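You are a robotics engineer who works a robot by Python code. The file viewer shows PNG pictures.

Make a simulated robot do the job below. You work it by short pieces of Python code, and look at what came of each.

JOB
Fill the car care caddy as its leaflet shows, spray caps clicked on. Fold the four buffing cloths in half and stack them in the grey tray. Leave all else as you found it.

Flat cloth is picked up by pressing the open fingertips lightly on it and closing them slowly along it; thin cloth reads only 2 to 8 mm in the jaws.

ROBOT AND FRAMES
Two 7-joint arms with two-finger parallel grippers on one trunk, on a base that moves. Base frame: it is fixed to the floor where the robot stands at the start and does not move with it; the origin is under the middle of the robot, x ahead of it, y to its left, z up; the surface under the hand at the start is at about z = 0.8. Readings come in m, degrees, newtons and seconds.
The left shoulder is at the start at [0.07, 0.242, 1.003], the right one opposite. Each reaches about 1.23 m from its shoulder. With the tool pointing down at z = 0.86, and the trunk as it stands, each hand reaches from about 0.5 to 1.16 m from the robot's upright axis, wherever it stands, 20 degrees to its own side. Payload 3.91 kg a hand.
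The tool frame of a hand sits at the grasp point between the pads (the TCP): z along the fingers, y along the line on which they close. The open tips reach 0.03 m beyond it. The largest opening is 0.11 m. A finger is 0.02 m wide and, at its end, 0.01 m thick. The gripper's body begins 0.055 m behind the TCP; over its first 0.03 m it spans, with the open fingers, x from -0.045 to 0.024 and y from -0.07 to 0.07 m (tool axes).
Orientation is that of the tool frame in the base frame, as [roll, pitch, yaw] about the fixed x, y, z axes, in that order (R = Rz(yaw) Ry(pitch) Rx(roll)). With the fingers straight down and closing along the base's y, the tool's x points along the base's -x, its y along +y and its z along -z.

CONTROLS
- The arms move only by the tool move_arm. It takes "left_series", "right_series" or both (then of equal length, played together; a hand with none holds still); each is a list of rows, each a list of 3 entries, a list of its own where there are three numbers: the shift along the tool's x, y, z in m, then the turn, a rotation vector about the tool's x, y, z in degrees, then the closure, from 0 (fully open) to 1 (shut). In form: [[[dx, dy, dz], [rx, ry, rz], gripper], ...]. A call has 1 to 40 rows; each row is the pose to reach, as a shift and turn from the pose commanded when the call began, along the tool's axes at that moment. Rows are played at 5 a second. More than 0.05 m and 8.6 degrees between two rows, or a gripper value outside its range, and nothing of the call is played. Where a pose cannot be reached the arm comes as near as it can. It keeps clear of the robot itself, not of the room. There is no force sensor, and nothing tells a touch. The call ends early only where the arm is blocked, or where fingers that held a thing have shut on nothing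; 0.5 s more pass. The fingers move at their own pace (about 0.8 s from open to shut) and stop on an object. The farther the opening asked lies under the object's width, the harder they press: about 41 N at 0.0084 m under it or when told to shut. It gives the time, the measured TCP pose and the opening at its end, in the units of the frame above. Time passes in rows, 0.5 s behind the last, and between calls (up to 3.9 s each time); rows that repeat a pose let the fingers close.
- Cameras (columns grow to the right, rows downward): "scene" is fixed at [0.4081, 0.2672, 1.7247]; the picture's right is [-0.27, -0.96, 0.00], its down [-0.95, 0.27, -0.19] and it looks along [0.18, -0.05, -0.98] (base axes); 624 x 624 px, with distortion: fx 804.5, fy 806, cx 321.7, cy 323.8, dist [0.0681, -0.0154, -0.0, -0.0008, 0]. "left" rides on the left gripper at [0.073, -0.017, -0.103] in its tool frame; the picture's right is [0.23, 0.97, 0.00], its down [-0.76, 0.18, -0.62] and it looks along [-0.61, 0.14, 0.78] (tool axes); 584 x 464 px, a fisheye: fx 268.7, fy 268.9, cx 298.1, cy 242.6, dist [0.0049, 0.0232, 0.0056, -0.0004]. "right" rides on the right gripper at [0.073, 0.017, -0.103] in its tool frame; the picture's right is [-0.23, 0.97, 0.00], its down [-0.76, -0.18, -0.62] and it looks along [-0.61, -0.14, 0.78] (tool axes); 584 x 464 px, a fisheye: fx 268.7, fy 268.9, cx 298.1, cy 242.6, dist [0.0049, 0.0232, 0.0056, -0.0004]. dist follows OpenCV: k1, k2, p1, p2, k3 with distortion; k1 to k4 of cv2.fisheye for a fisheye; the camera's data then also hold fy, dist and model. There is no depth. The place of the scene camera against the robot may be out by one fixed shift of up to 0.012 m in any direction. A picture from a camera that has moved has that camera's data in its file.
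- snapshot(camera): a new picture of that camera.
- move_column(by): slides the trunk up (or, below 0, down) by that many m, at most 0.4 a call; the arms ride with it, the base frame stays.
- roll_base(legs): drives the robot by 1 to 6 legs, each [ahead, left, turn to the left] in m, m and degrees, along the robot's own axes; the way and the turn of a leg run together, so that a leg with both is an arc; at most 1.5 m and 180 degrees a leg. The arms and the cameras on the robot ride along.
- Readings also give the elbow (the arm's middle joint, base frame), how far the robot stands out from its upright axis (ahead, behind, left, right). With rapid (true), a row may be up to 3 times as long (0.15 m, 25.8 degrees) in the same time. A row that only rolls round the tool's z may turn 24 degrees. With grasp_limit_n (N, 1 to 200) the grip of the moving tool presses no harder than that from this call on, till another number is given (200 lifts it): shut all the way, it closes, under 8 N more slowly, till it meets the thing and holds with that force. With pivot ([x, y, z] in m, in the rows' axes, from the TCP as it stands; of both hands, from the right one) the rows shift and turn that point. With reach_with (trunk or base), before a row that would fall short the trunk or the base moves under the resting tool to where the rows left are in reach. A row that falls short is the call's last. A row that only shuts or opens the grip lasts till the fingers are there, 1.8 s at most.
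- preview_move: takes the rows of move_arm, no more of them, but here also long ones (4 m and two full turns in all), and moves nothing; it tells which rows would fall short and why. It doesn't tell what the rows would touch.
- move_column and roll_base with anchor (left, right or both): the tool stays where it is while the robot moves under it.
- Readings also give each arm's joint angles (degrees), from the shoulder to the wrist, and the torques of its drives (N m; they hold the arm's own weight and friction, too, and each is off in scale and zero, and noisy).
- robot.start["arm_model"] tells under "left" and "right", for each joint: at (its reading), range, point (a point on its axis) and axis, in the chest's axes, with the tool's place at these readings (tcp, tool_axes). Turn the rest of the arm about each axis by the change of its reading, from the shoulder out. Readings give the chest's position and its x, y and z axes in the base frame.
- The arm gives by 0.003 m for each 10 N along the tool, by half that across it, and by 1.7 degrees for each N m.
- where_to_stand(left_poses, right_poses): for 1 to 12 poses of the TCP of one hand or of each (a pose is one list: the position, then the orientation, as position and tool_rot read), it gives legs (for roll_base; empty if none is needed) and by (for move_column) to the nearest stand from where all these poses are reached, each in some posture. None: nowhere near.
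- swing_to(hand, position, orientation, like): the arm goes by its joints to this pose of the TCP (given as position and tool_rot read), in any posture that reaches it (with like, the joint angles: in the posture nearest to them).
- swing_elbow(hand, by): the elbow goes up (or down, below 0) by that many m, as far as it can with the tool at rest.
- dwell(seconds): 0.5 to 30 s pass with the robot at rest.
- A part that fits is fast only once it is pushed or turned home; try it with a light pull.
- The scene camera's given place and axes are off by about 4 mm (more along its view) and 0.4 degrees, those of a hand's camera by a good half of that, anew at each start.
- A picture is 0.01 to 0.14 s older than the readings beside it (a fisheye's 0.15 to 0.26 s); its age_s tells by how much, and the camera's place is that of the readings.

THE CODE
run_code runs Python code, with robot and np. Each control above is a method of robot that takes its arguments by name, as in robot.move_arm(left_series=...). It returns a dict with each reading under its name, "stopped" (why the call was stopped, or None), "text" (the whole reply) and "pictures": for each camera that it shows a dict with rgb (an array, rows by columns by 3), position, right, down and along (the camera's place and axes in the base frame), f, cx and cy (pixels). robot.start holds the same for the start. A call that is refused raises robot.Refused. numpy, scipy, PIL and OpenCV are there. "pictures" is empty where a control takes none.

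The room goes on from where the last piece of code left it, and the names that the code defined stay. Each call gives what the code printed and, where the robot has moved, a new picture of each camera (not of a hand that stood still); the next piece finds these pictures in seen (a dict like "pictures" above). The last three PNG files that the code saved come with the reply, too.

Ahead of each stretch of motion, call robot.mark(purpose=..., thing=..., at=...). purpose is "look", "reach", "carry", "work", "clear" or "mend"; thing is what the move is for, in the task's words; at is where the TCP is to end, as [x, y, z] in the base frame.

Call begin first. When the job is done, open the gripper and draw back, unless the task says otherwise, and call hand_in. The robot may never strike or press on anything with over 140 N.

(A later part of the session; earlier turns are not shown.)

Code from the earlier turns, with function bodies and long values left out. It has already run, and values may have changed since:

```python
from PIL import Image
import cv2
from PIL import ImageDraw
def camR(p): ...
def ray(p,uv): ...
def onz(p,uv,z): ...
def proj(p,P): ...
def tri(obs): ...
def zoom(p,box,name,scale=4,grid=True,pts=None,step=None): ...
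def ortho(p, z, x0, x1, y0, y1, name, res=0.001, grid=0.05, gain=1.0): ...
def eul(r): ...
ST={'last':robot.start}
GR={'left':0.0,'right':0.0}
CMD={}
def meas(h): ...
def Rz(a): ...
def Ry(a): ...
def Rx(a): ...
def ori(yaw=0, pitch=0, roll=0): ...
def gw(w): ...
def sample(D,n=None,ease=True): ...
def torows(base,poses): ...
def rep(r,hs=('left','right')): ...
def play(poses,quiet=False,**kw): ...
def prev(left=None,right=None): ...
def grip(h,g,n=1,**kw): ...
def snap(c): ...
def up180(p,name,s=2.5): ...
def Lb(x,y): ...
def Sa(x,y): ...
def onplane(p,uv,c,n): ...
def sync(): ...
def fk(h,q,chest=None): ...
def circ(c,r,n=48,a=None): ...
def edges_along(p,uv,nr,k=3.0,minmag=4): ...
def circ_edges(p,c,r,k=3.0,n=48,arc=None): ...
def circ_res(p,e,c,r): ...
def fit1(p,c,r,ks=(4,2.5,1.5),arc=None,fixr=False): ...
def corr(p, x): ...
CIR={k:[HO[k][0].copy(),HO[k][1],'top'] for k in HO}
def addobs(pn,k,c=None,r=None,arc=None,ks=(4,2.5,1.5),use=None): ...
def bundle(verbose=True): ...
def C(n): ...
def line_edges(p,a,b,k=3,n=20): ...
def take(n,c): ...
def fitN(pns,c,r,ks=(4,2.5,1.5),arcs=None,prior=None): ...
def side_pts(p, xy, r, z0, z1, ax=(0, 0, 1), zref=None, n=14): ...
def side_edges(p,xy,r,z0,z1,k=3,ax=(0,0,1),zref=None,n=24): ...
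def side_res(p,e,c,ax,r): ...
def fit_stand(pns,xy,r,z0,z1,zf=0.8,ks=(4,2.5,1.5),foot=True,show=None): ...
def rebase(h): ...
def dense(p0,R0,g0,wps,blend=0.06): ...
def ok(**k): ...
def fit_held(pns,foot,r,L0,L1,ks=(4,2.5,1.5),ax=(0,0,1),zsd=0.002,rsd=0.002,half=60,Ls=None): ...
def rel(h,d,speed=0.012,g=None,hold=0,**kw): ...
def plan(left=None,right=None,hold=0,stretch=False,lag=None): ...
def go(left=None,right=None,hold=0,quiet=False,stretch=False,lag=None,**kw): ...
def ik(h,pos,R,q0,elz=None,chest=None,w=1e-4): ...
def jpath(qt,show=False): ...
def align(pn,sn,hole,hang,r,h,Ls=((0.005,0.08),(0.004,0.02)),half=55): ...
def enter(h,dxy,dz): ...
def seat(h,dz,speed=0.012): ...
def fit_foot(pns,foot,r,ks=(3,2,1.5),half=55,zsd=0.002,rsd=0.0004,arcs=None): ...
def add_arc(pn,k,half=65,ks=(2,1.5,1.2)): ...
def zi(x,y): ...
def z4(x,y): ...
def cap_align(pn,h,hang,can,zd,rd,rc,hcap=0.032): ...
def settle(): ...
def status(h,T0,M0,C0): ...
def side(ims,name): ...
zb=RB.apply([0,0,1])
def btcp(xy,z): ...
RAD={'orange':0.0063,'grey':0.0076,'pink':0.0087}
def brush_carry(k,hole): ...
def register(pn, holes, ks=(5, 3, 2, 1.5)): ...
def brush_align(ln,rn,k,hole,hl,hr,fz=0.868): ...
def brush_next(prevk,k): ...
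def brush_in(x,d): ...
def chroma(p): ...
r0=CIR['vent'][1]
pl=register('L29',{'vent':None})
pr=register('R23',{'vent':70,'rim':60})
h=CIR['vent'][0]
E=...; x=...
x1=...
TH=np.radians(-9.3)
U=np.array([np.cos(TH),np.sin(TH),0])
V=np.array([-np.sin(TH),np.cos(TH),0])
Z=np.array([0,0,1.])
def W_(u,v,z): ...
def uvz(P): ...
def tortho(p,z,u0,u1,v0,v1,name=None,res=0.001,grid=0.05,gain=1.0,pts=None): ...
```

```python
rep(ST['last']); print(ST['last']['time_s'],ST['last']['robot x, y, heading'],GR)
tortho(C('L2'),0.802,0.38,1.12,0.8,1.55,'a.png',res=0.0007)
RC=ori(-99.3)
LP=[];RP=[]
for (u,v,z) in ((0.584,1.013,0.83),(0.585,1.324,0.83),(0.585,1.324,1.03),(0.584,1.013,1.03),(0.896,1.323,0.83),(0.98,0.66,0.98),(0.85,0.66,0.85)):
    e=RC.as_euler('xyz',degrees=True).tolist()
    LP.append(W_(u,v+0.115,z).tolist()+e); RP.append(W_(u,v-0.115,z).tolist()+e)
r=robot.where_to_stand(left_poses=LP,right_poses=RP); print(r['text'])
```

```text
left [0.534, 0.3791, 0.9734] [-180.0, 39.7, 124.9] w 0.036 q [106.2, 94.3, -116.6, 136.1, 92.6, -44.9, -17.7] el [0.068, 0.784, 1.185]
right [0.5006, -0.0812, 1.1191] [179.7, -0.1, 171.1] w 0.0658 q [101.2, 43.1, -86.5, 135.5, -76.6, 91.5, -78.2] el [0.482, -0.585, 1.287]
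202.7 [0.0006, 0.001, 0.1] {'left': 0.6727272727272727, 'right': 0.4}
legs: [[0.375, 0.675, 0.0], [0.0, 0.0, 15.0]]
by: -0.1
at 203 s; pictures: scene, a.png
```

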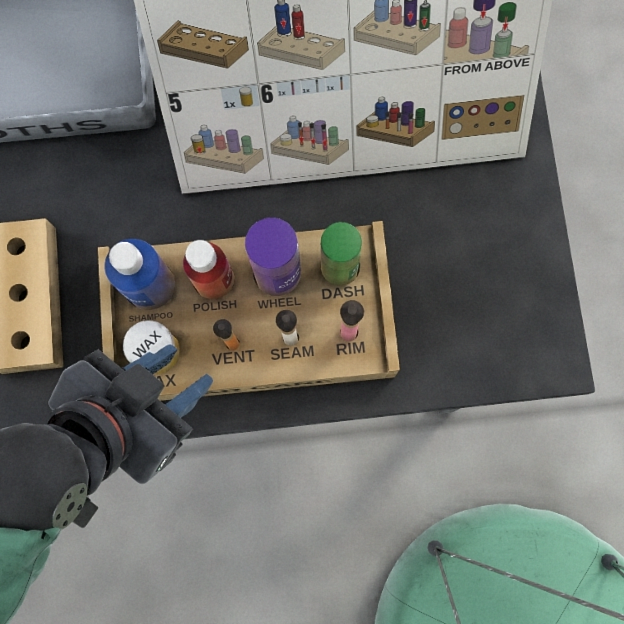

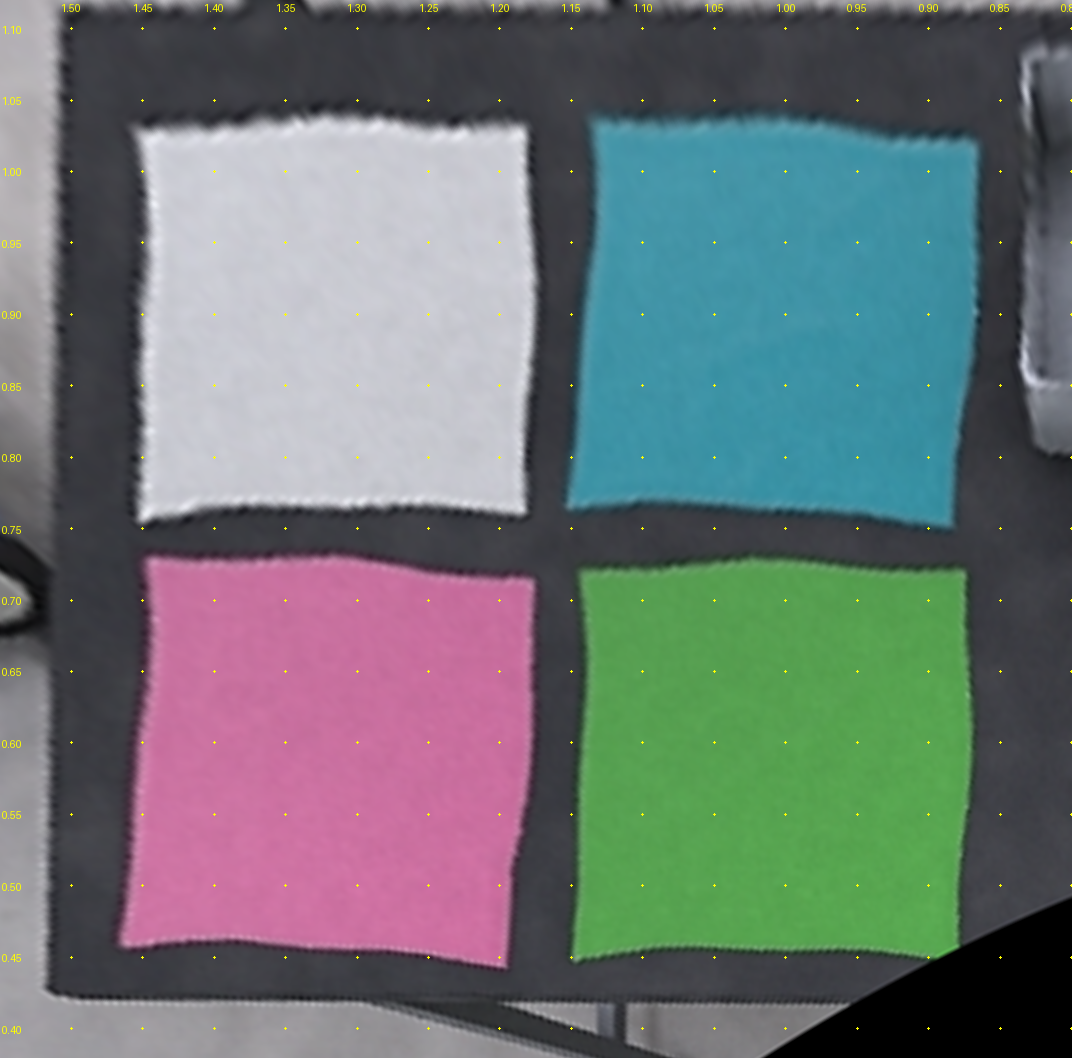

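```python
def vchest(u,v,z,head=-9.3):
    R=Rz(head).as_matrix(); A=np.array(ST['last']['chest axes'])
    return {'chest axes':(A@R.T).tolist(),'chest position':(W_(u,v,z)+R@np.array([0.007,0.004,0])).tolist()}
for ub,vb,zc in ((0.05,0.95,1.2),(0.05,0.95,1.3),(0.07,0.93,1.3)):
    ch=vchest(ub,vb,zc); print('stand',ub,vb,zc)
    for (u,v,z) in ((0.584,1.013,0.83),(0.584,1.013,1.03),(0.585,1.324,0.83),(0.896,1.323,0.83),(0.99,0.66,0.98),(0.85,0.66,0.85)):
        out=[]
        for h,s,q0 in (('left',1,[100,60,-110,100,95,-80,-50]),('right',-1,[100,10,-100,90,-85,80,0])):
            q,e=ik(h,W_(u,v+s*0.115,z),RC,q0,elz=zc+0.05,chest=ch); el=uvz(fk(h,q,ch)[2][3]); out.append('%s e=%.3f el=%s'%(q.round(0).astype(int),e,el.round(2)))
        print('  ',(u,v,z),' | '.join(out))
```

```text
stand 0.05 0.95 1.2
   (0.584, 1.013, 0.83) [ 100   47 -126  132   76  -65   -4] e=0.000 el=[0.51 1.57 1.25] | [  98   32 -122  128 -102   64    6] e=0.000 el=[0.59 0.45 1.25]
   (0.584, 1.013, 1.03) [ 99  54 -96 136  94 -87  -9] e=0.000 el=[0.46 1.61 1.25] | [ 97  39 -94 132 -86  87   2] e=0.000 el=[0.56 0.39 1.25]
   (0.585, 1.324, 0.83) [ 122   81 -147  125   79  -67  -46] e=0.000 el=[0.22 1.72 1.23] | [  97   -2 -116  104  -89   63   15] e=0.000 el=[0.66 0.76 1.25]
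   (0.896, 1.323, 0.83) [ 101   52 -128   84  101  -63  -63] e=0.000 el=[0.47 1.6  1.25] | [  98  -10 -127   61  -62   62  -29] e=0.000 el=[0.65 0.83 1.25]
   (0.99, 0.66, 0.98) [  96   -1 -106   54  105  -80  -37] e=0.000 el=[0.66 1.14 1.25] | [  99   45 -108   73  -81   81  -63] e=0.000 el=[0.53 0.35 1.25]
   (0.85, 0.66, 0.85) [  97    3 -118   79  103  -65  -19] e=0.000 el=[0.66 1.19 1.25] | [ 102   54 -124   95  -85   66  -52] e=0.000 el=[0.46 0.29 1.25]
stand 0.05 0.95 1.3
   (0.584, 1.013, 0.83) [ 100   38 -139  126   68  -51    3] e=0.000 el=[0.56 1.5  1.35] | [  99   24 -135  123 -108   51   12] e=0.000 el=[0.62 0.51 1.35]
   (0.584, 1.013, 1.03) [ 100   52 -111  135   85  -76   -7] e=0.000 el=[0.48 1.6  1.35] | [  98   37 -108  131  -94   76    3] e=0.000 el=[0.57 0.41 1.35]
   (0.585, 1.324, 0.83) [ 109   75 -147  120   73  -54  -42] e=0.000 el=[0.29 1.71 1.33] | [  98  -10 -129   99  -88   50   16] e=0.000 el=[0.65 0.83 1.35]
   (0.896, 1.323, 0.83) [ 101   44 -143   79  111  -48  -67] e=0.000 el=[0.52 1.55 1.35] | [  96  -19 -147   55  -42   50  -38] e=0.000 el=[0.63 0.9  1.33]
   (0.99, 0.66, 0.98) [  98   -6 -125   52  120  -68  -41] e=0.000 el=[0.65 1.1  1.35] | [  99   41 -122   71  -74   69  -65] e=0.000 el=[0.55 0.37 1.35]
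   (0.85, 0.66, 0.85) [  98   -5 -134   74  115  -51  -23] e=0.000 el=[0.66 1.12 1.35] | [ 101   47 -137   91  -81   52  -53] e=0.000 el=[0.51 0.33 1.35]
stand 0.07 0.93 1.3
   (0.584, 1.013, 0.83) [ 100   40 -141  129   66  -52    3] e=0.000 el=[0.57 1.5  1.35] | [  98   21 -135  124 -109   51   17] e=0.000 el=[0.65 0.52 1.35]
   (0.584, 1.013, 1.03) [ 101   55 -113  138   84  -76   -8] e=0.000 el=[0.47 1.6  1.35] | [  98   35 -108  132  -94   76    7] e=0.000 el=[0.6  0.41 1.35]
   (0.585, 1.324, 0.83) [ 110   79 -147  121   72  -56  -45] e=0.000 el=[0.27 1.7  1.31] | [  98  -12 -128   99  -88   50   18] e=0.000 el=[0.66 0.83 1.35]
   (0.896, 1.323, 0.83) [ 102   47 -143   81  109  -48  -67] e=0.000 el=[0.53 1.55 1.35] | [  97  -20 -147   57  -42   49  -35] e=0.000 el=[0.64 0.89 1.33]
   (0.99, 0.66, 0.98) [  97   -1 -121   59  114  -68  -36] e=0.000 el=[0.68 1.13 1.35] | [  99   43 -120   76  -77   69  -61] e=0.000 el=[0.56 0.34 1.35]
   (0.85, 0.66, 0.85) [  98   -1 -132   79  109  -51  -19] e=0.000 el=[0.68 1.13 1.35] | [ 101   48 -136   94  -84   52  -49] e=0.000 el=[0.52 0.31 1.35]
at 203 s; pictures: none, as the robot has not moved
```

```python
robot.mark(purpose="reach",thing="green buffing cloth",at=W_(0.584,1.128,0.83).round(3).tolist())
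r=robot.move_column(by=0.1); ST['last']=r
r=robot.roll_base(legs=[[0.126,0.9425,-9.4]]); rep(r); print(r['robot x, y, heading'],uvz(np.r_[r['robot x, y, heading'][:2],0]))
settle(); sync()
pl=take('L31','left'); pr=take('R24','right')
print(uvz(meas('left')[0]),uvz(meas('right')[0]))
side([tortho(pl,0.802,0.38,1.12,0.45,1.55,res=0.0012),tortho(pr,0.802,0.38,1.12,0.45,1.55,res=0.0012)],'a.png')
```

```text
left [0.7985, 1.2191, 1.0734] [-180.0, 39.8, 115.0] w 0.036 q [103.8, 94.3, -113.9, 136.4, 92.6, -45.0, -17.4] el [0.409, 1.698, 1.284]
right [0.6868, 0.7713, 1.2191] [179.7, -0.1, 161.2] w 0.0658 q [101.3, 43.3, -86.2, 135.6, -76.4, 91.7, -78.3] el [0.58, 0.277, 1.385]
[0.2056, 0.934, -9.9] [0.05195957 0.95494898 0.        ]
[0.59110792 1.33203393 1.0731    ] [0.55332485 0.87218364 1.2189    ]
at 211 s; pictures: scene, right, left, a.png
```

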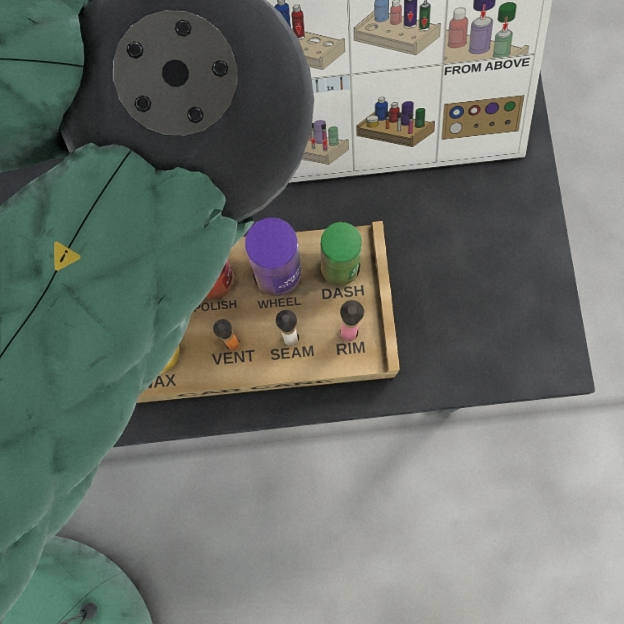

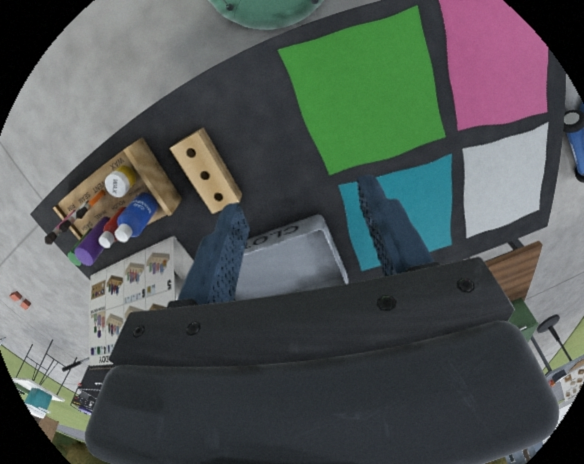

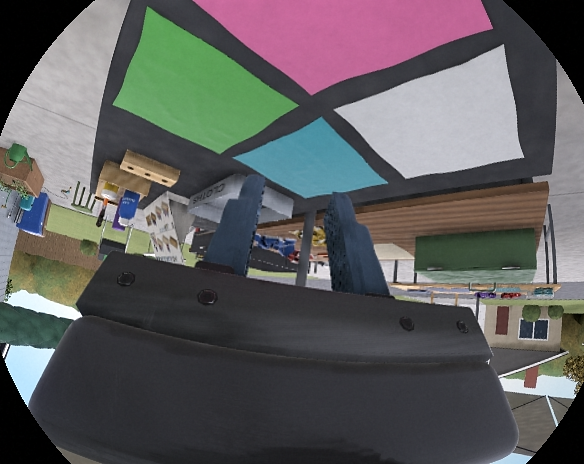

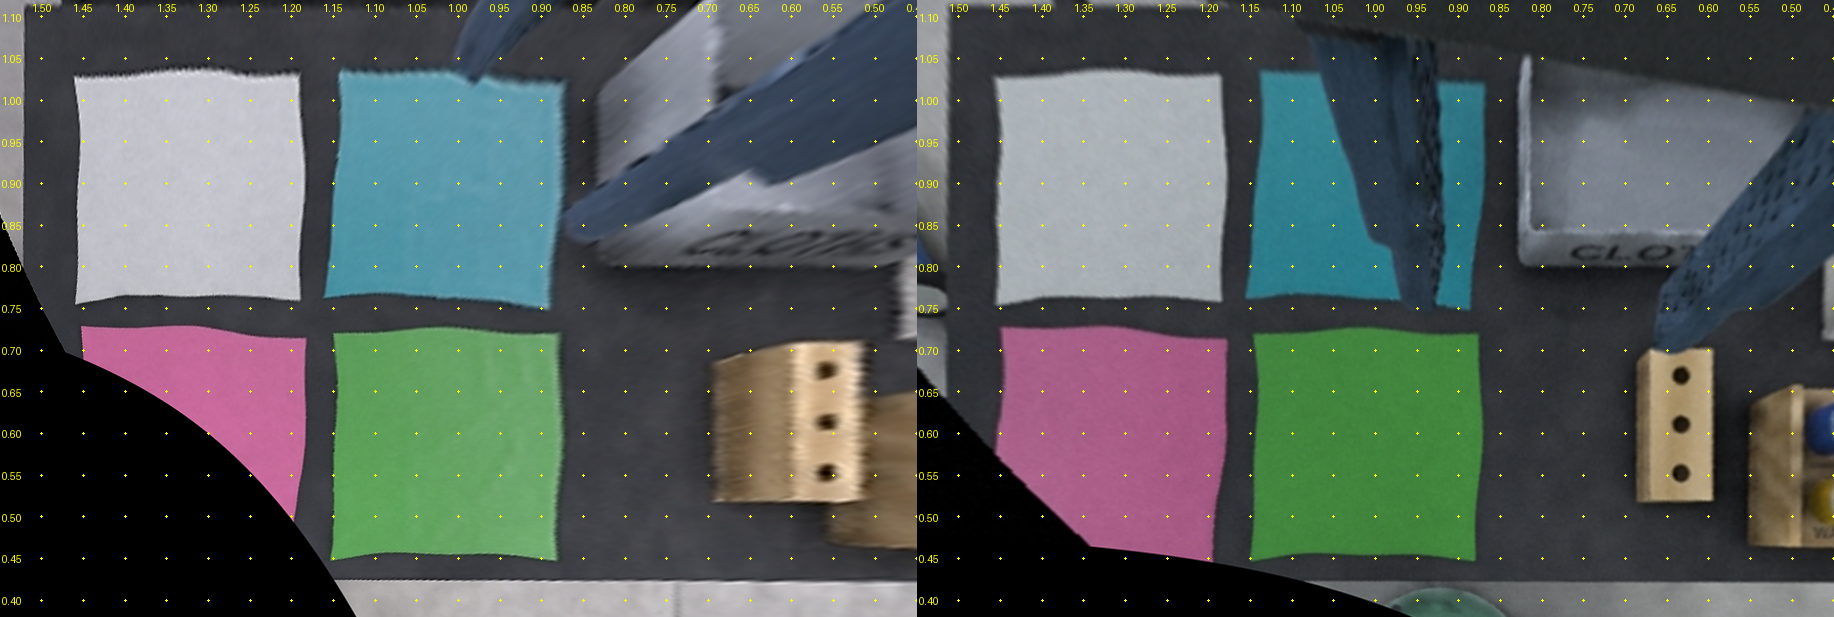

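```python
def cloth_mask(rgb,name):
    hsv=cv2.cvtColor(rgb,cv2.COLOR_RGB2HSV).astype(int); H,S_,V_=hsv[...,0],hsv[...,1],hsv[...,2]
    if name=='green': m=(H>42)&(H<72)&(S_>70)&(V_>70)
    if name=='teal': m=(H>86)&(H<100)&(S_>80)&(V_>85)
    if name=='pink': m=(H>150)&(H<176)&(S_>60)&(V_>90)
    if name=='white': m=(S_<35)&(V_>125)
    return m.astype(np.uint8)
def cloth_geom(p,name,uc,vc,z=0.803,half=0.16):
    res=0.001; im=np.array(tortho(p,z,uc-half,uc+half,vc-half,vc+half,res=res,grid=0))
    m=cv2.morphologyEx(cloth_mask(im,name),cv2.MORPH_OPEN,np.ones((3,3),np.uint8))
    n,lab,st,_=cv2.connectedComponentsWithStats(m); m=lab==1+np.argmax(st[1:,4])
    r,c=np.nonzero(m); u=uc+half-r*res; v=vc+half-c*res
    cor={k:np.array([u[i],v[i]]) for k,i in (('BL',np.argmax(u+v)),('BR',np.argmax(u-v)),('FR',np.argmax(-u-v)),('FL',np.argmax(-u+v)))}
    out={}
    for s,sg,a,b in (('left',1,'BL','FL'),('right',-1,'BR','FR')):
        um=(cor[a][0]+cor[b][0])/2; sel=np.abs(u-um)<0.01; ve=(v[sel]*sg).max()*sg
        vp=ve-sg*0.018; sel=np.abs(v-vp)<0.006; out[s]=np.array([(u[sel].max()+u[sel].min())/2,vp])
    print(name,{k:x.round(3).tolist() for k,x in cor.items()},'pinch',{k:x.round(4).tolist() for k,x in out.items()},'area',round(m.sum()*res*res,4))
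    return out
CEN={'green':(0.584,1.01),'teal':(0.893,1.01),'pink':(0.587,1.317),'white':(0.895,1.318)}
PIN={}
for k in CEN:
    for n in ('R24','L31','L2','L3'):
        print(n,end=' ')
        g_=cloth_geom(C(n),k,*CEN[k])
        if (k,n) in (('green','R24'),('white','R24'),('teal','L3'),('pink','L3')): PIN[k]=g_
OPEN=0.05
pl,pr=PIN['green']['left'],PIN['green']['right']
WL=[(W_(*pl,0.97),RC,gw(OPEN)),(W_(*pl,0.87),RC,None,0.035)]
WR=[(W_(*pr,0.97),RC,gw(OPEN)),(W_(*pr,0.87),RC,None,0.035)]
if ok(left=WL,right=WR):
    robot.mark(purpose="reach",thing="green buffing cloth, both ends of its middle line",at=W_(*pl,0.83).round(3).tolist())
    go(left=WL,right=WR,stretch=True); settle(); sync()
    a=take('L32','left'); b=take('R25','right')
    print(uvz(meas('left')[0]),uvz(meas('right')[0]))
    side([tortho(a,0.803,0.4,0.78,0.82,1.2,res=0.0006,pts=[pl,pr]),tortho(b,0.803,0.4,0.78,0.82,1.2,res=0.0006,pts=[pl,pr])],'a.png')
```

```text
R24 green {'BL': [0.72, 1.145], 'BR': [0.72, 0.878], 'FR': [0.449, 0.88], 'FL': [0.448, 1.15]} pinch {'left': [0.5845, 1.128], 'right': [0.5835, 0.889]} area 0.073
L31 green {'BL': [0.717, 1.151], 'BR': [0.715, 0.89], 'FR': [0.452, 0.89], 'FL': [0.45, 1.155]} pinch {'left': [0.5855, 1.134], 'right': [0.5835, 0.899]} area 0.0708
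L2 green {'BL': [0.722, 1.141], 'BR': [0.722, 0.877], 'FR': [0.458, 0.878], 'FL': [0.451, 1.15]} pinch {'left': [0.586, 1.127], 'right': [0.587, 0.886]} area 0.0742
L3 green {'BL': [0.723, 1.141], 'BR': [0.719, 0.874], 'FR': [0.449, 0.879], 'FL': [0.451, 1.152]} pinch {'left': [0.5855, 1.129], 'right': [0.584, 0.887]} area 0.0748
R24 teal {'BL': [1.035, 1.137], 'BR': [1.032, 1.068], 'FR': [0.762, 0.969], 'FL': [0.763, 1.155]} pinch {'left': [0.899, 1.127], 'right': [0.862, 1.039]} area 0.0334
L31 teal {'BL': [1.036, 1.138], 'BR': [1.016, 0.882], 'FR': [0.755, 0.893], 'FL': [0.763, 1.163]} pinch {'left': [0.9005, 1.134], 'right': [0.887, 0.893]} area 0.0724
L2 teal {'BL': [1.039, 1.133], 'BR': [1.022, 0.868], 'FR': [0.75, 0.883], 'FL': [0.762, 1.15]} pinch {'left': [0.9015, 1.125], 'right': [0.887, 0.885]} area 0.0744
L3 teal {'BL': [1.04, 1.135], 'BR': [1.025, 0.868], 'FR': [0.751, 0.884], 'FL': [0.765, 1.155]} pinch {'left': [0.9025, 1.127], 'right': [0.8875, 0.885]} area 0.0747
R24 pink {'BL': [0.727, 1.448], 'BR': [0.714, 1.181], 'FR': [0.447, 1.195], 'FL': [0.567, 1.448]} pinch {'left': [0.636, 1.43], 'right': [0.5805, 1.197]} area 0.0647
L31 pink {'BL': [0.728, 1.453], 'BR': [0.715, 1.185], 'FR': [0.497, 1.199], 'FL': [0.689, 1.45]} pinch {'left': [0.7035, 1.434], 'right': [0.606, 1.202]} area 0.0316
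L2 pink {'BL': [0.73, 1.446], 'BR': [0.716, 1.179], 'FR': [0.444, 1.195], 'FL': [0.459, 1.466]} pinch {'left': [0.5945, 1.437], 'right': [0.58, 1.195]} area 0.0743
L3 pink {'BL': [0.73, 1.451], 'BR': [0.716, 1.179], 'FR': [0.442, 1.196], 'FL': [0.458, 1.469]} pinch {'left': [0.5935, 1.44], 'right': [0.5785, 1.196]} area 0.0751
R24 white {'BL': [1.025, 1.455], 'BR': [1.028, 1.187], 'FR': [0.759, 1.186], 'FL': [0.756, 1.453]} pinch {'left': [0.8915, 1.434], 'right': [0.8945, 1.197]} area 0.072
L31 white {'BL': [1.026, 1.461], 'BR': [1.028, 1.193], 'FR': [0.761, 1.191], 'FL': [0.755, 1.46]} pinch {'left': [0.892, 1.439], 'right': [0.895, 1.204]} area 0.0715
L2 white {'BL': [1.028, 1.453], 'BR': [1.03, 1.182], 'FR': [0.761, 1.182], 'FL': [0.755, 1.452]} pinch {'left': [0.894, 1.432], 'right': [0.896, 1.193]} area 0.0731
L3 white {'BL': [1.032, 1.439], 'BR': [1.034, 1.185], 'FR': [0.761, 1.184], 'FL': [0.757, 1.457]} pinch {'left': [0.9015, 1.266], 'right': [0.898, 1.194]} area 0.0503
every row is in reach
left [0.7592, 1.0189, 0.8696] [179.9, -0.1, 80.9] w 0.051 q [90.8, 47.5, -122.7, 129.5, 68.0, -65.5, -2.3] el [0.766, 1.469, 1.285]
right [0.7199, 0.7825, 0.8695] [-179.9, 0.0, 80.9] w 0.0508 q [77.0, 38.2, -106.0, 125.9, -113.3, 77.2, 1.1] el [0.609, 0.309, 1.19]
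[0.58456273 1.12819691 0.8695    ] [0.58414749 0.88878288 0.8693    ]
at 216 s; pictures: scene, right, left, a.png
```

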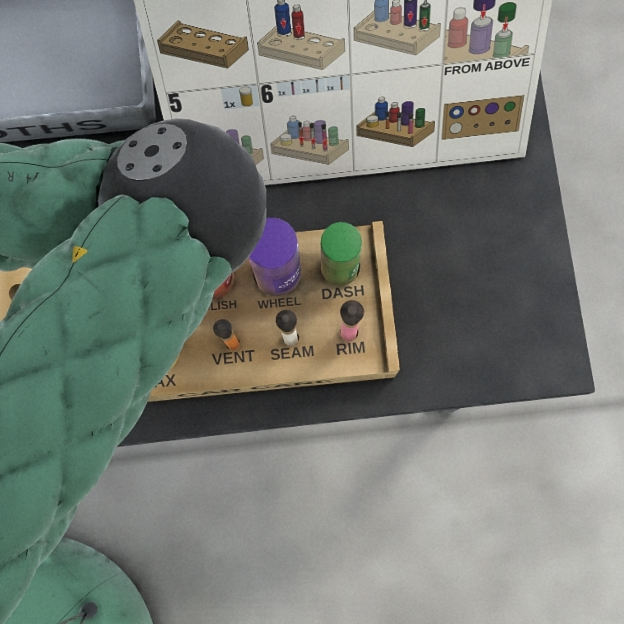

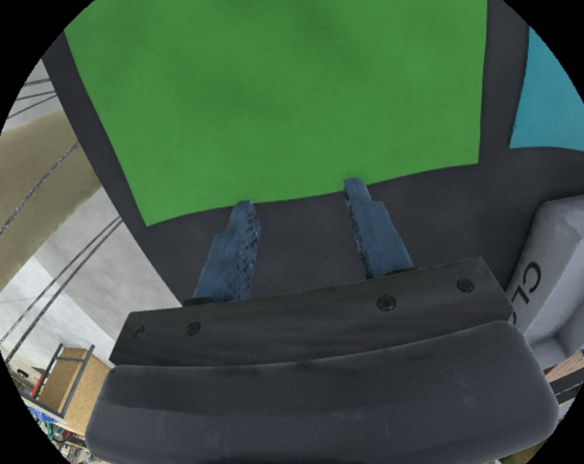

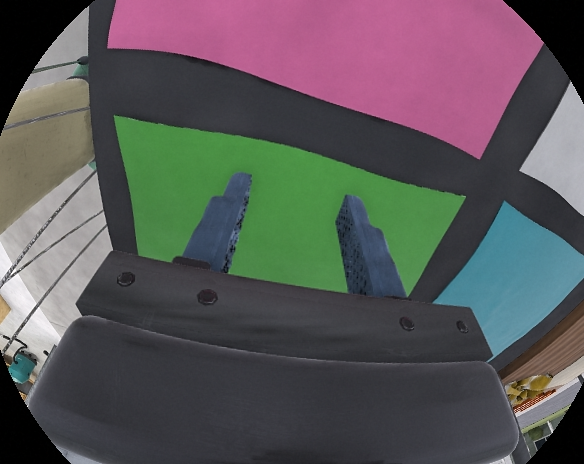

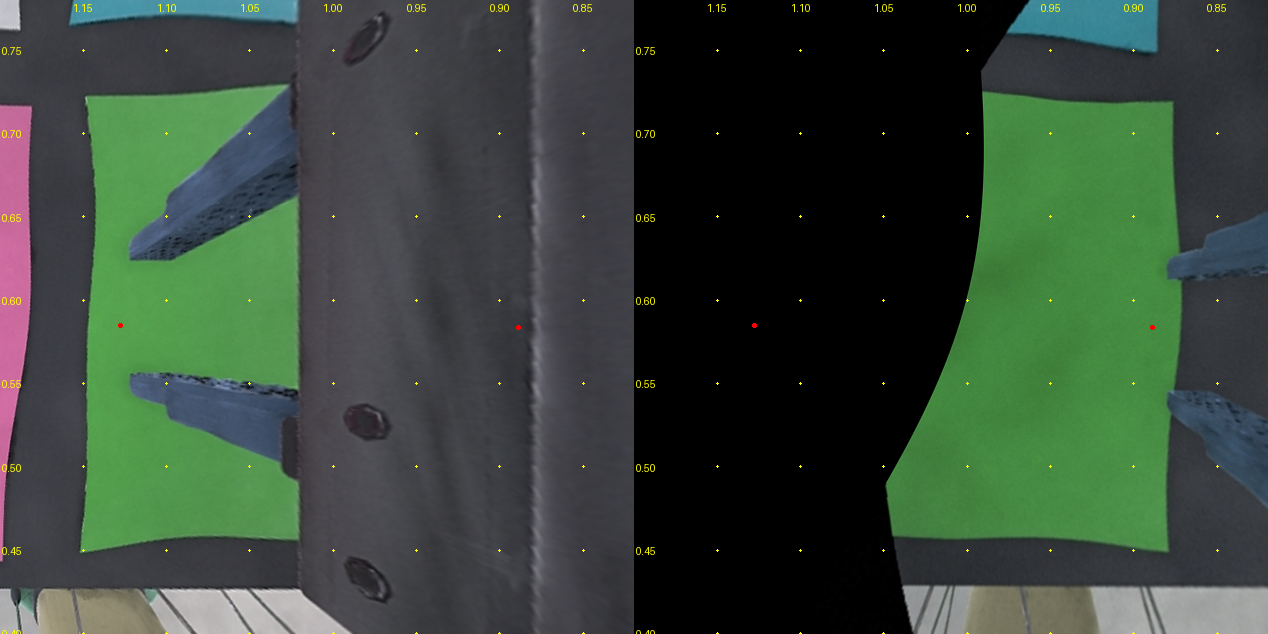

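```python
print(ST['last']['time_s'],uvz(meas('left')[0]),uvz(meas('right')[0]))
HS=('left','right')
def tq(): return {h:np.array(ST['last'][h+'_joint torques']) for h in HS}
def gives(T0=None):
    for h in HS: print(h,'uvz',uvz(meas(h)[0]).round(4),'give mm',(uvz(meas(h)[0]-CMD[h][0])*1000).round(1),'w',ST['last'][h+'_width'],'' if T0 is None else (tq()[h]-T0[h]).round(1))
T0=tq()
pp={'left':np.array([0.5860,1.128]),'right':np.array([0.5845,0.889])}
go(**{h:[(W_(*pp[h],0.840),RC,None,0.02,0.0),(W_(*pp[h],0.8300),RC,None,0.005)] for h in HS},hold=1,quiet=True)
gives(T0)
a=snap('left'); b=snap('right'); side([zoom(a,(200,120,400,280),None,4),zoom(b,(200,120,400,280),None,4)],'a.png')
```

```text
215.8 [0.58456273 1.12819691 0.8695    ] [0.58414749 0.88878288 0.8693    ]
left uvz [0.5864 1.1277 0.8315] give mm [ 0.4 -0.3  1.5] w 0.051 [-1.5  0.2 -2.2 -0.4 -0.1  0.2  0. ]
right uvz [0.5844 0.8889 0.8309] give mm [-0.1 -0.1  0.9] w 0.0479 [-1.9  1.3 -1.7 -0.6 -0.2  0.4  0. ]
at 218 s; pictures: scene, right, left, a.png
```

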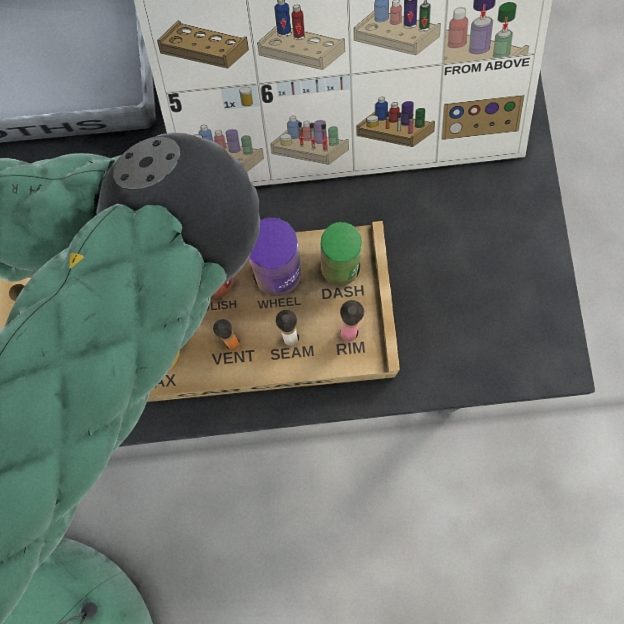

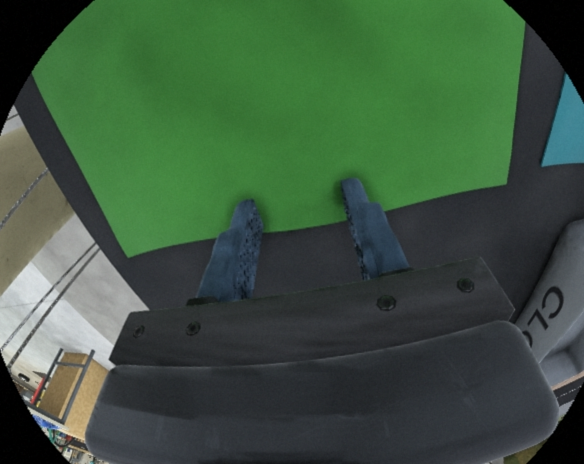

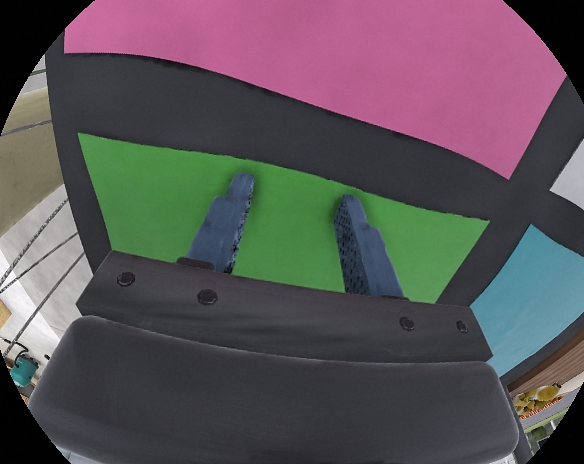

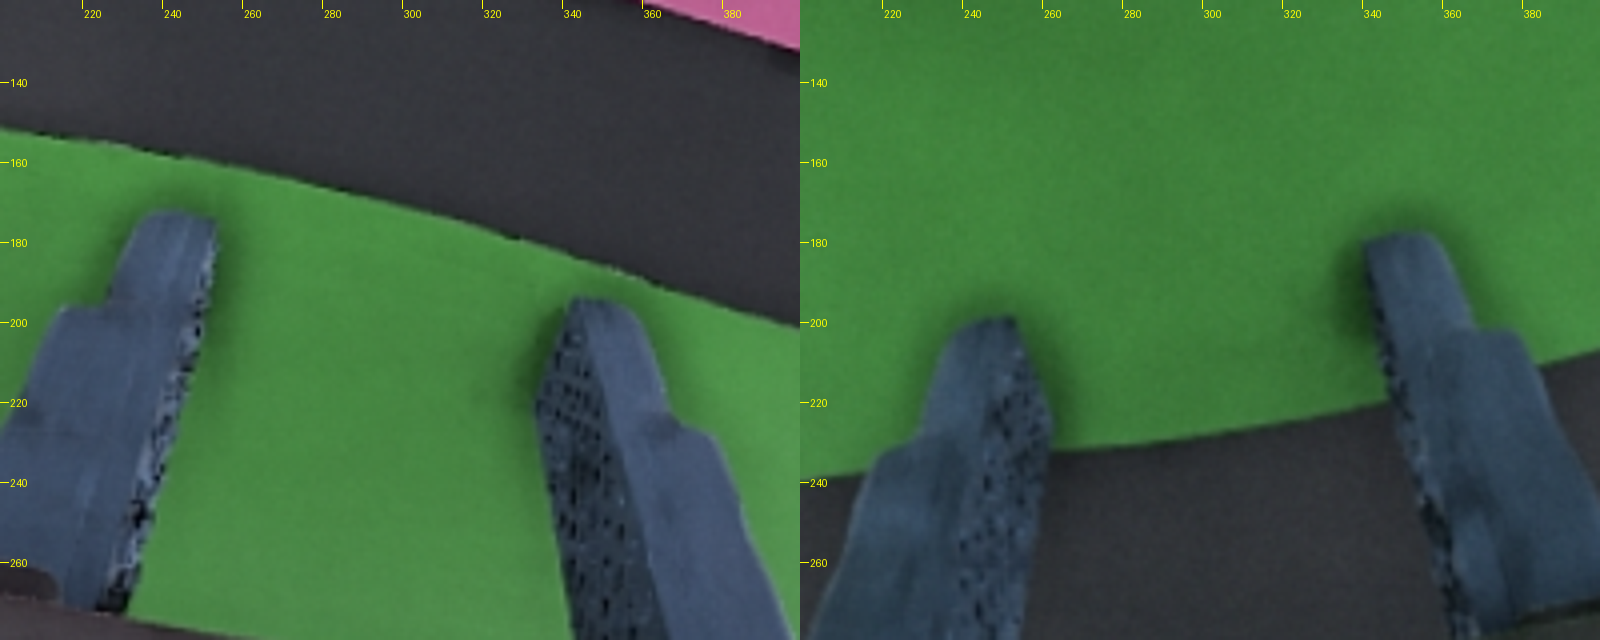

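```python
def pinch(dz=-0.0004):
    ws=list(np.linspace(0.043,0.014,6))+[0,0,0]
    poses={h:[(CMD[h][0]+[0,0,dz],CMD[h][1],gw(w)) for w in ws] for h in HS}
    return play(poses,quiet=True,grasp_limit_n=30)
robot.mark(purpose="work",thing="pinch the green cloth along its middle line",at=CMD['left'][0].round(3).tolist())
r=pinch(); gives(T0)
a=take('L33','left'); b=take('R26','right'); side([zoom(a,(200,120,400,280),None,4),zoom(b,(200,120,400,280),None,4)],'a.png')
side([tortho(a,0.803,0.4,0.78,0.82,1.2,res=0.0006),tortho(b,0.803,0.4,0.78,0.82,1.2,res=0.0006)],'b.png')
```

```text
left uvz [0.5871 1.1273 0.8318] give mm [ 1.1 -0.7  2.2] w 0.0034 [-3.   0.4 -4.3  0.7  0.4  0.2  0. ]
right uvz [0.5839 0.8889 0.8309] give mm [-0.6 -0.1  1.3] w 0.0022 [-1.7  0.5 -1.4  0.1 -0.3 -0.3 -0. ]
at 222 s; pictures: scene, right, left, a.png, b.png
```

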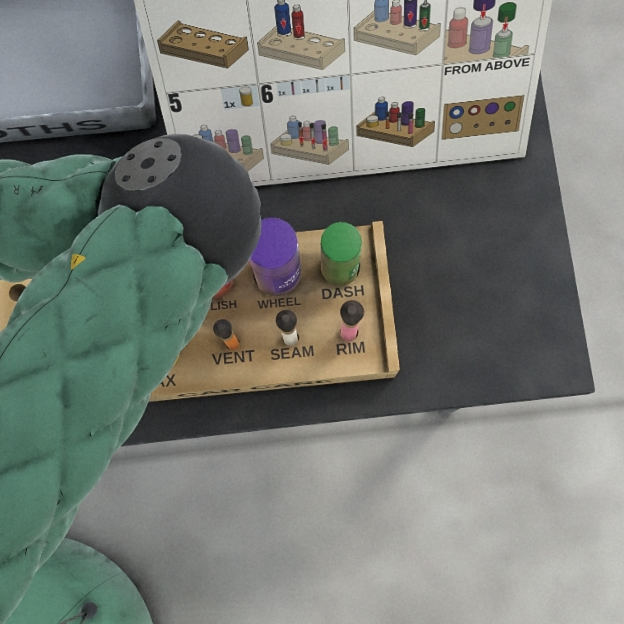

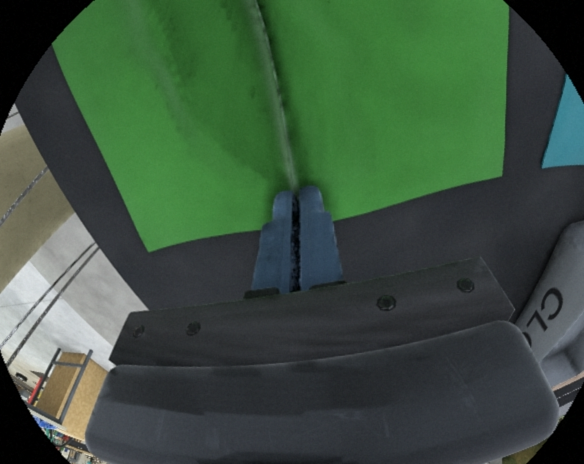

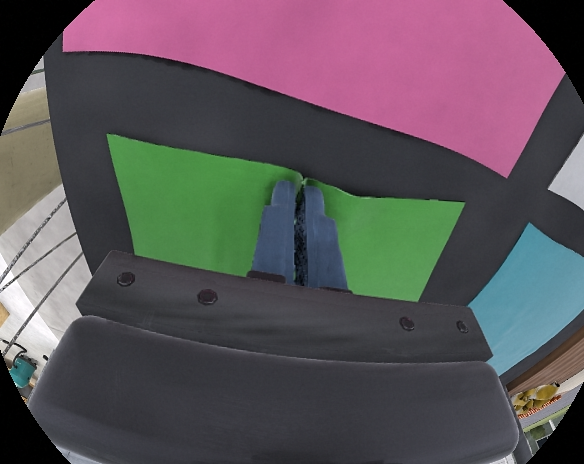

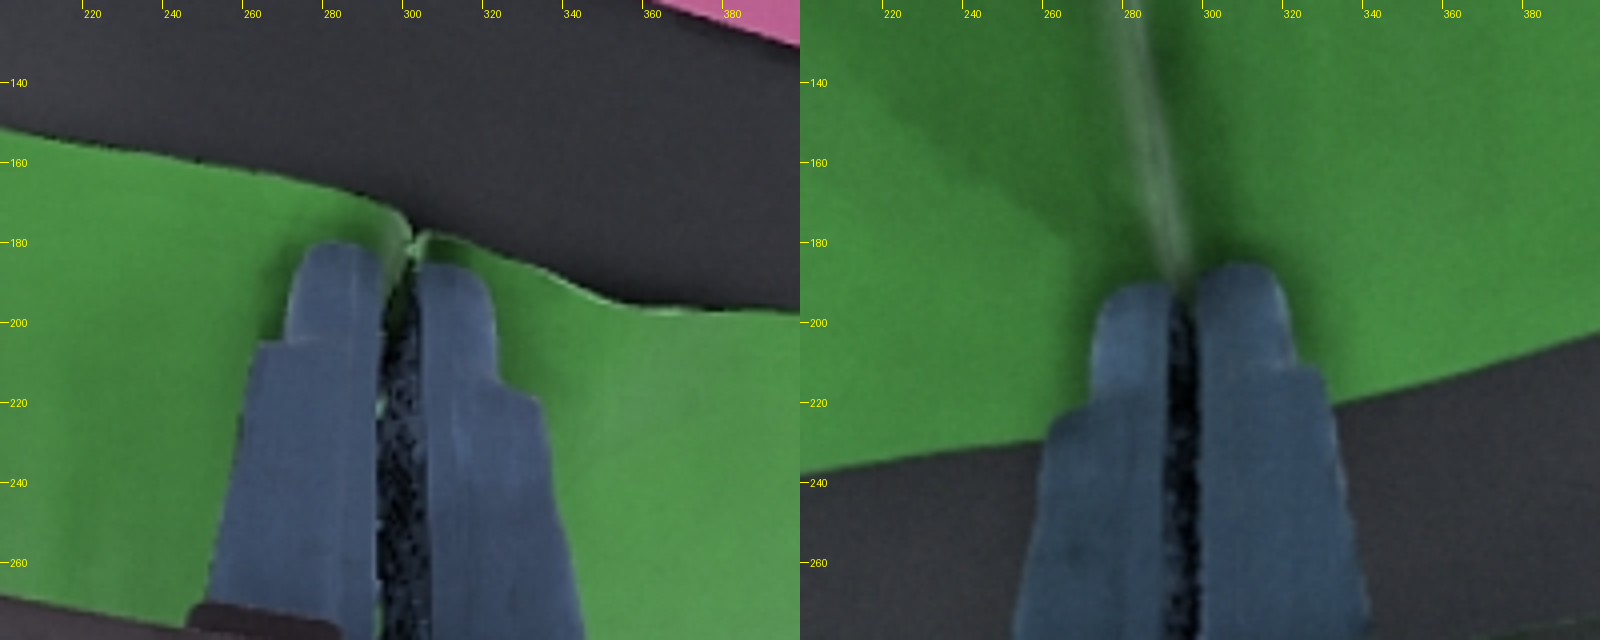

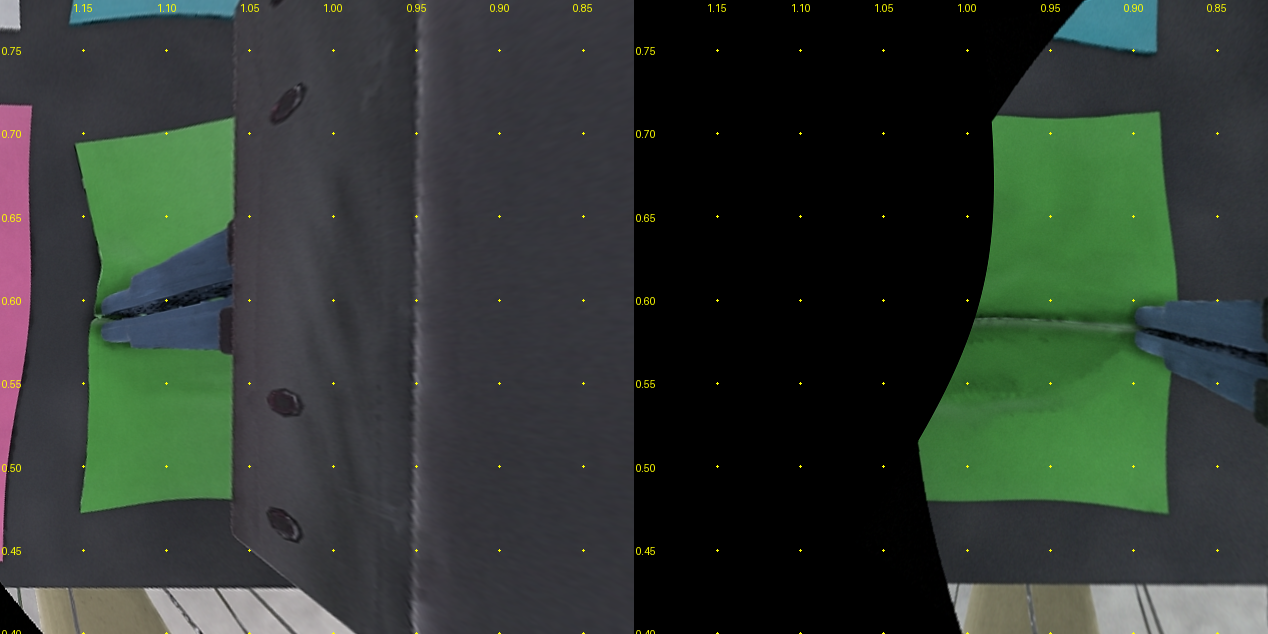

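```python
robot.mark(purpose="mend",thing="even out the right pinch on the green cloth",at=CMD['right'][0].round(3).tolist())
c,R=CMD['right']; c=c.copy(); w1=0.021; sh=(w1-0.002)/2
P=[(c+0.005*Z,R,1.0),(c+0.006*Z+sh*U,R,gw(w1)),(c+0.006*Z+sh*U,R,gw(w1)),(c+0.006*Z+sh*U,R,gw(w1)),(c+0.001*Z+sh*U,R,gw(w1)),(c-0.0015*Z+sh*U,R,gw(w1)),(c-0.0015*Z+sh*U,R,gw(w1))]
play({'right':P},quiet=True); gives(T0)
b=take('R27','right'); side([zoom(b,(200,100,400,280),None,4),tortho(b,0.803,0.4,0.78,0.82,1.05,res=0.0005)],'a.png')
```

```text
left uvz [0.5871 1.1273 0.8319] give mm [ 1.1 -0.7  2.3] w 0.0034 [-3.  -0.4 -4.5  0.9  0.7  0.2 -0.1]
right uvz [0.5941 0.8887 0.8308] give mm [ 0.1 -0.3  2.7] w 0.0211 [-3.  -1.4 -1.7 -0.7 -0.2 -0.6  0.1]
at 223 s; pictures: scene, right, a.png
```

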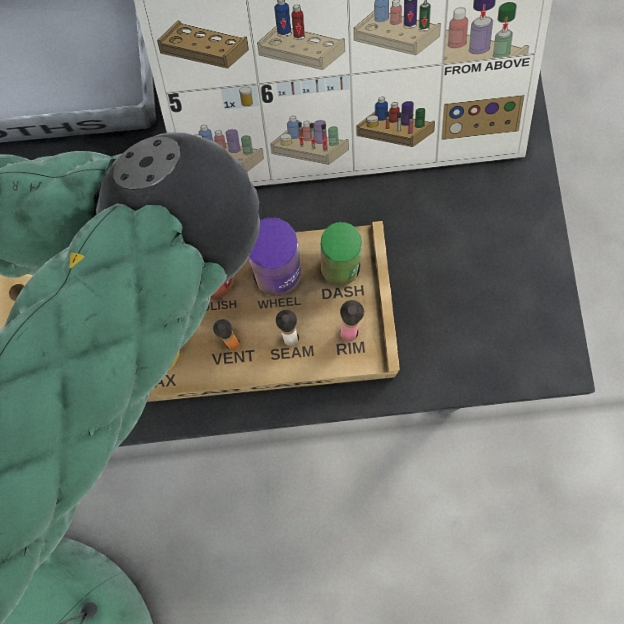

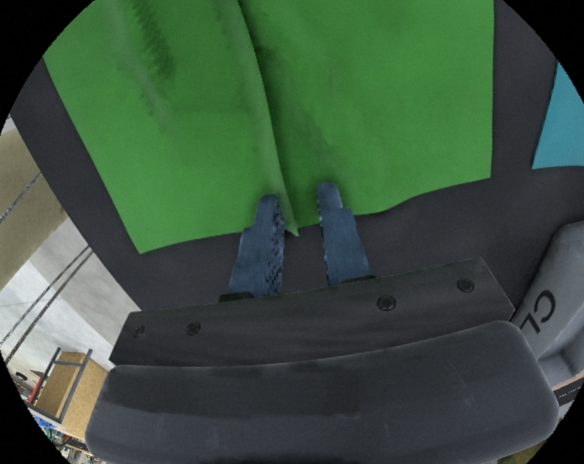

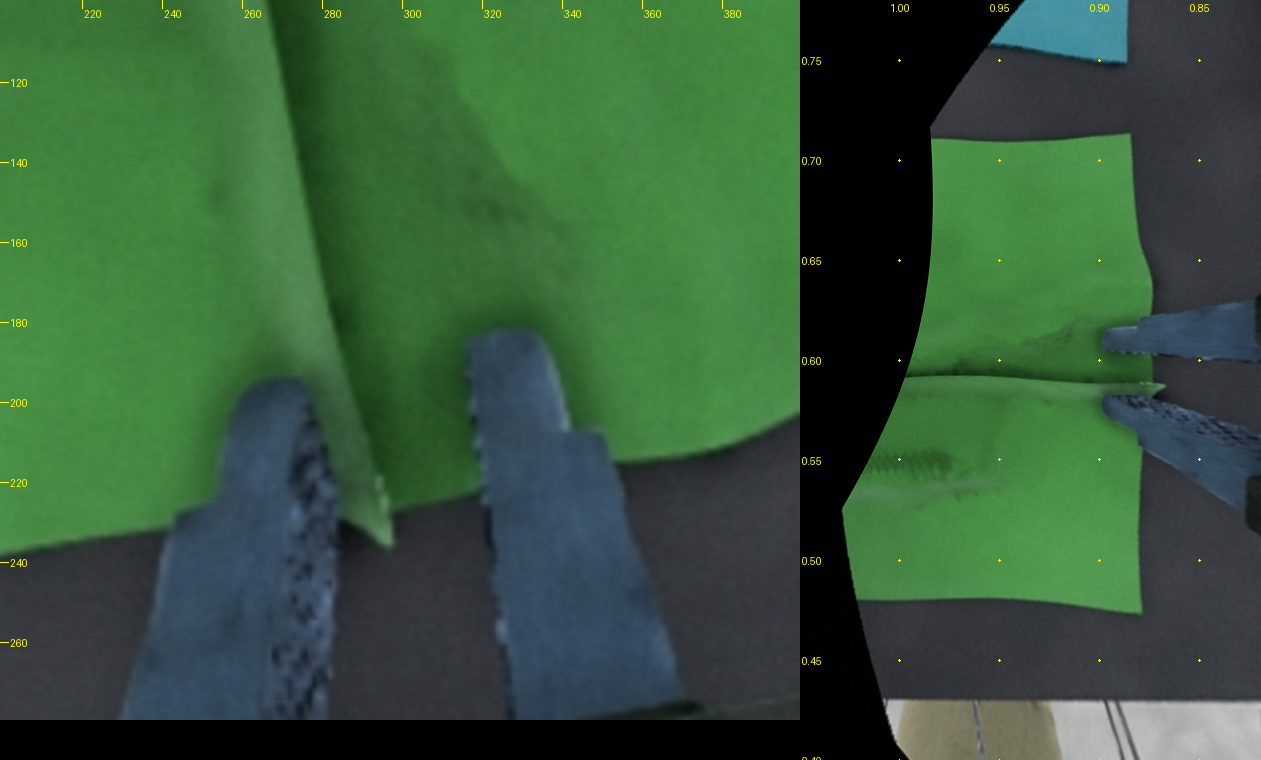

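```python
b0=c-0.0015*Z
P=[(b0+(w-0.002)/2*U,R,gw(w)) for w in (0.0165,0.0125)]+[(b0+0.003*U,R,1.0),(b0+0.001*U,R,1.0),(b0,R,1.0),(b0,R,1.0)]
play({'right':P},quiet=True); gives(T0)
b=take('R28','right'); side([zoom(b,(200,100,400,280),None,4),tortho(b,0.803,0.4,0.78,0.82,1.05,res=0.0005)],'a.png')
```

```text
left uvz [0.5872 1.1274 0.8318] give mm [ 1.2 -0.6  2.2] w 0.0034 [-3.1  0.8 -5.2  0.2  0.5 -0.1 -0. ]
right uvz [0.5857 0.8896 0.8309] give mm [1.2 0.6 2.8] w 0.0027 [-3.6  0.2 -3.2  0.9  0.4  0.1  0.2]
at 225 s; pictures: scene, right, a.png
```

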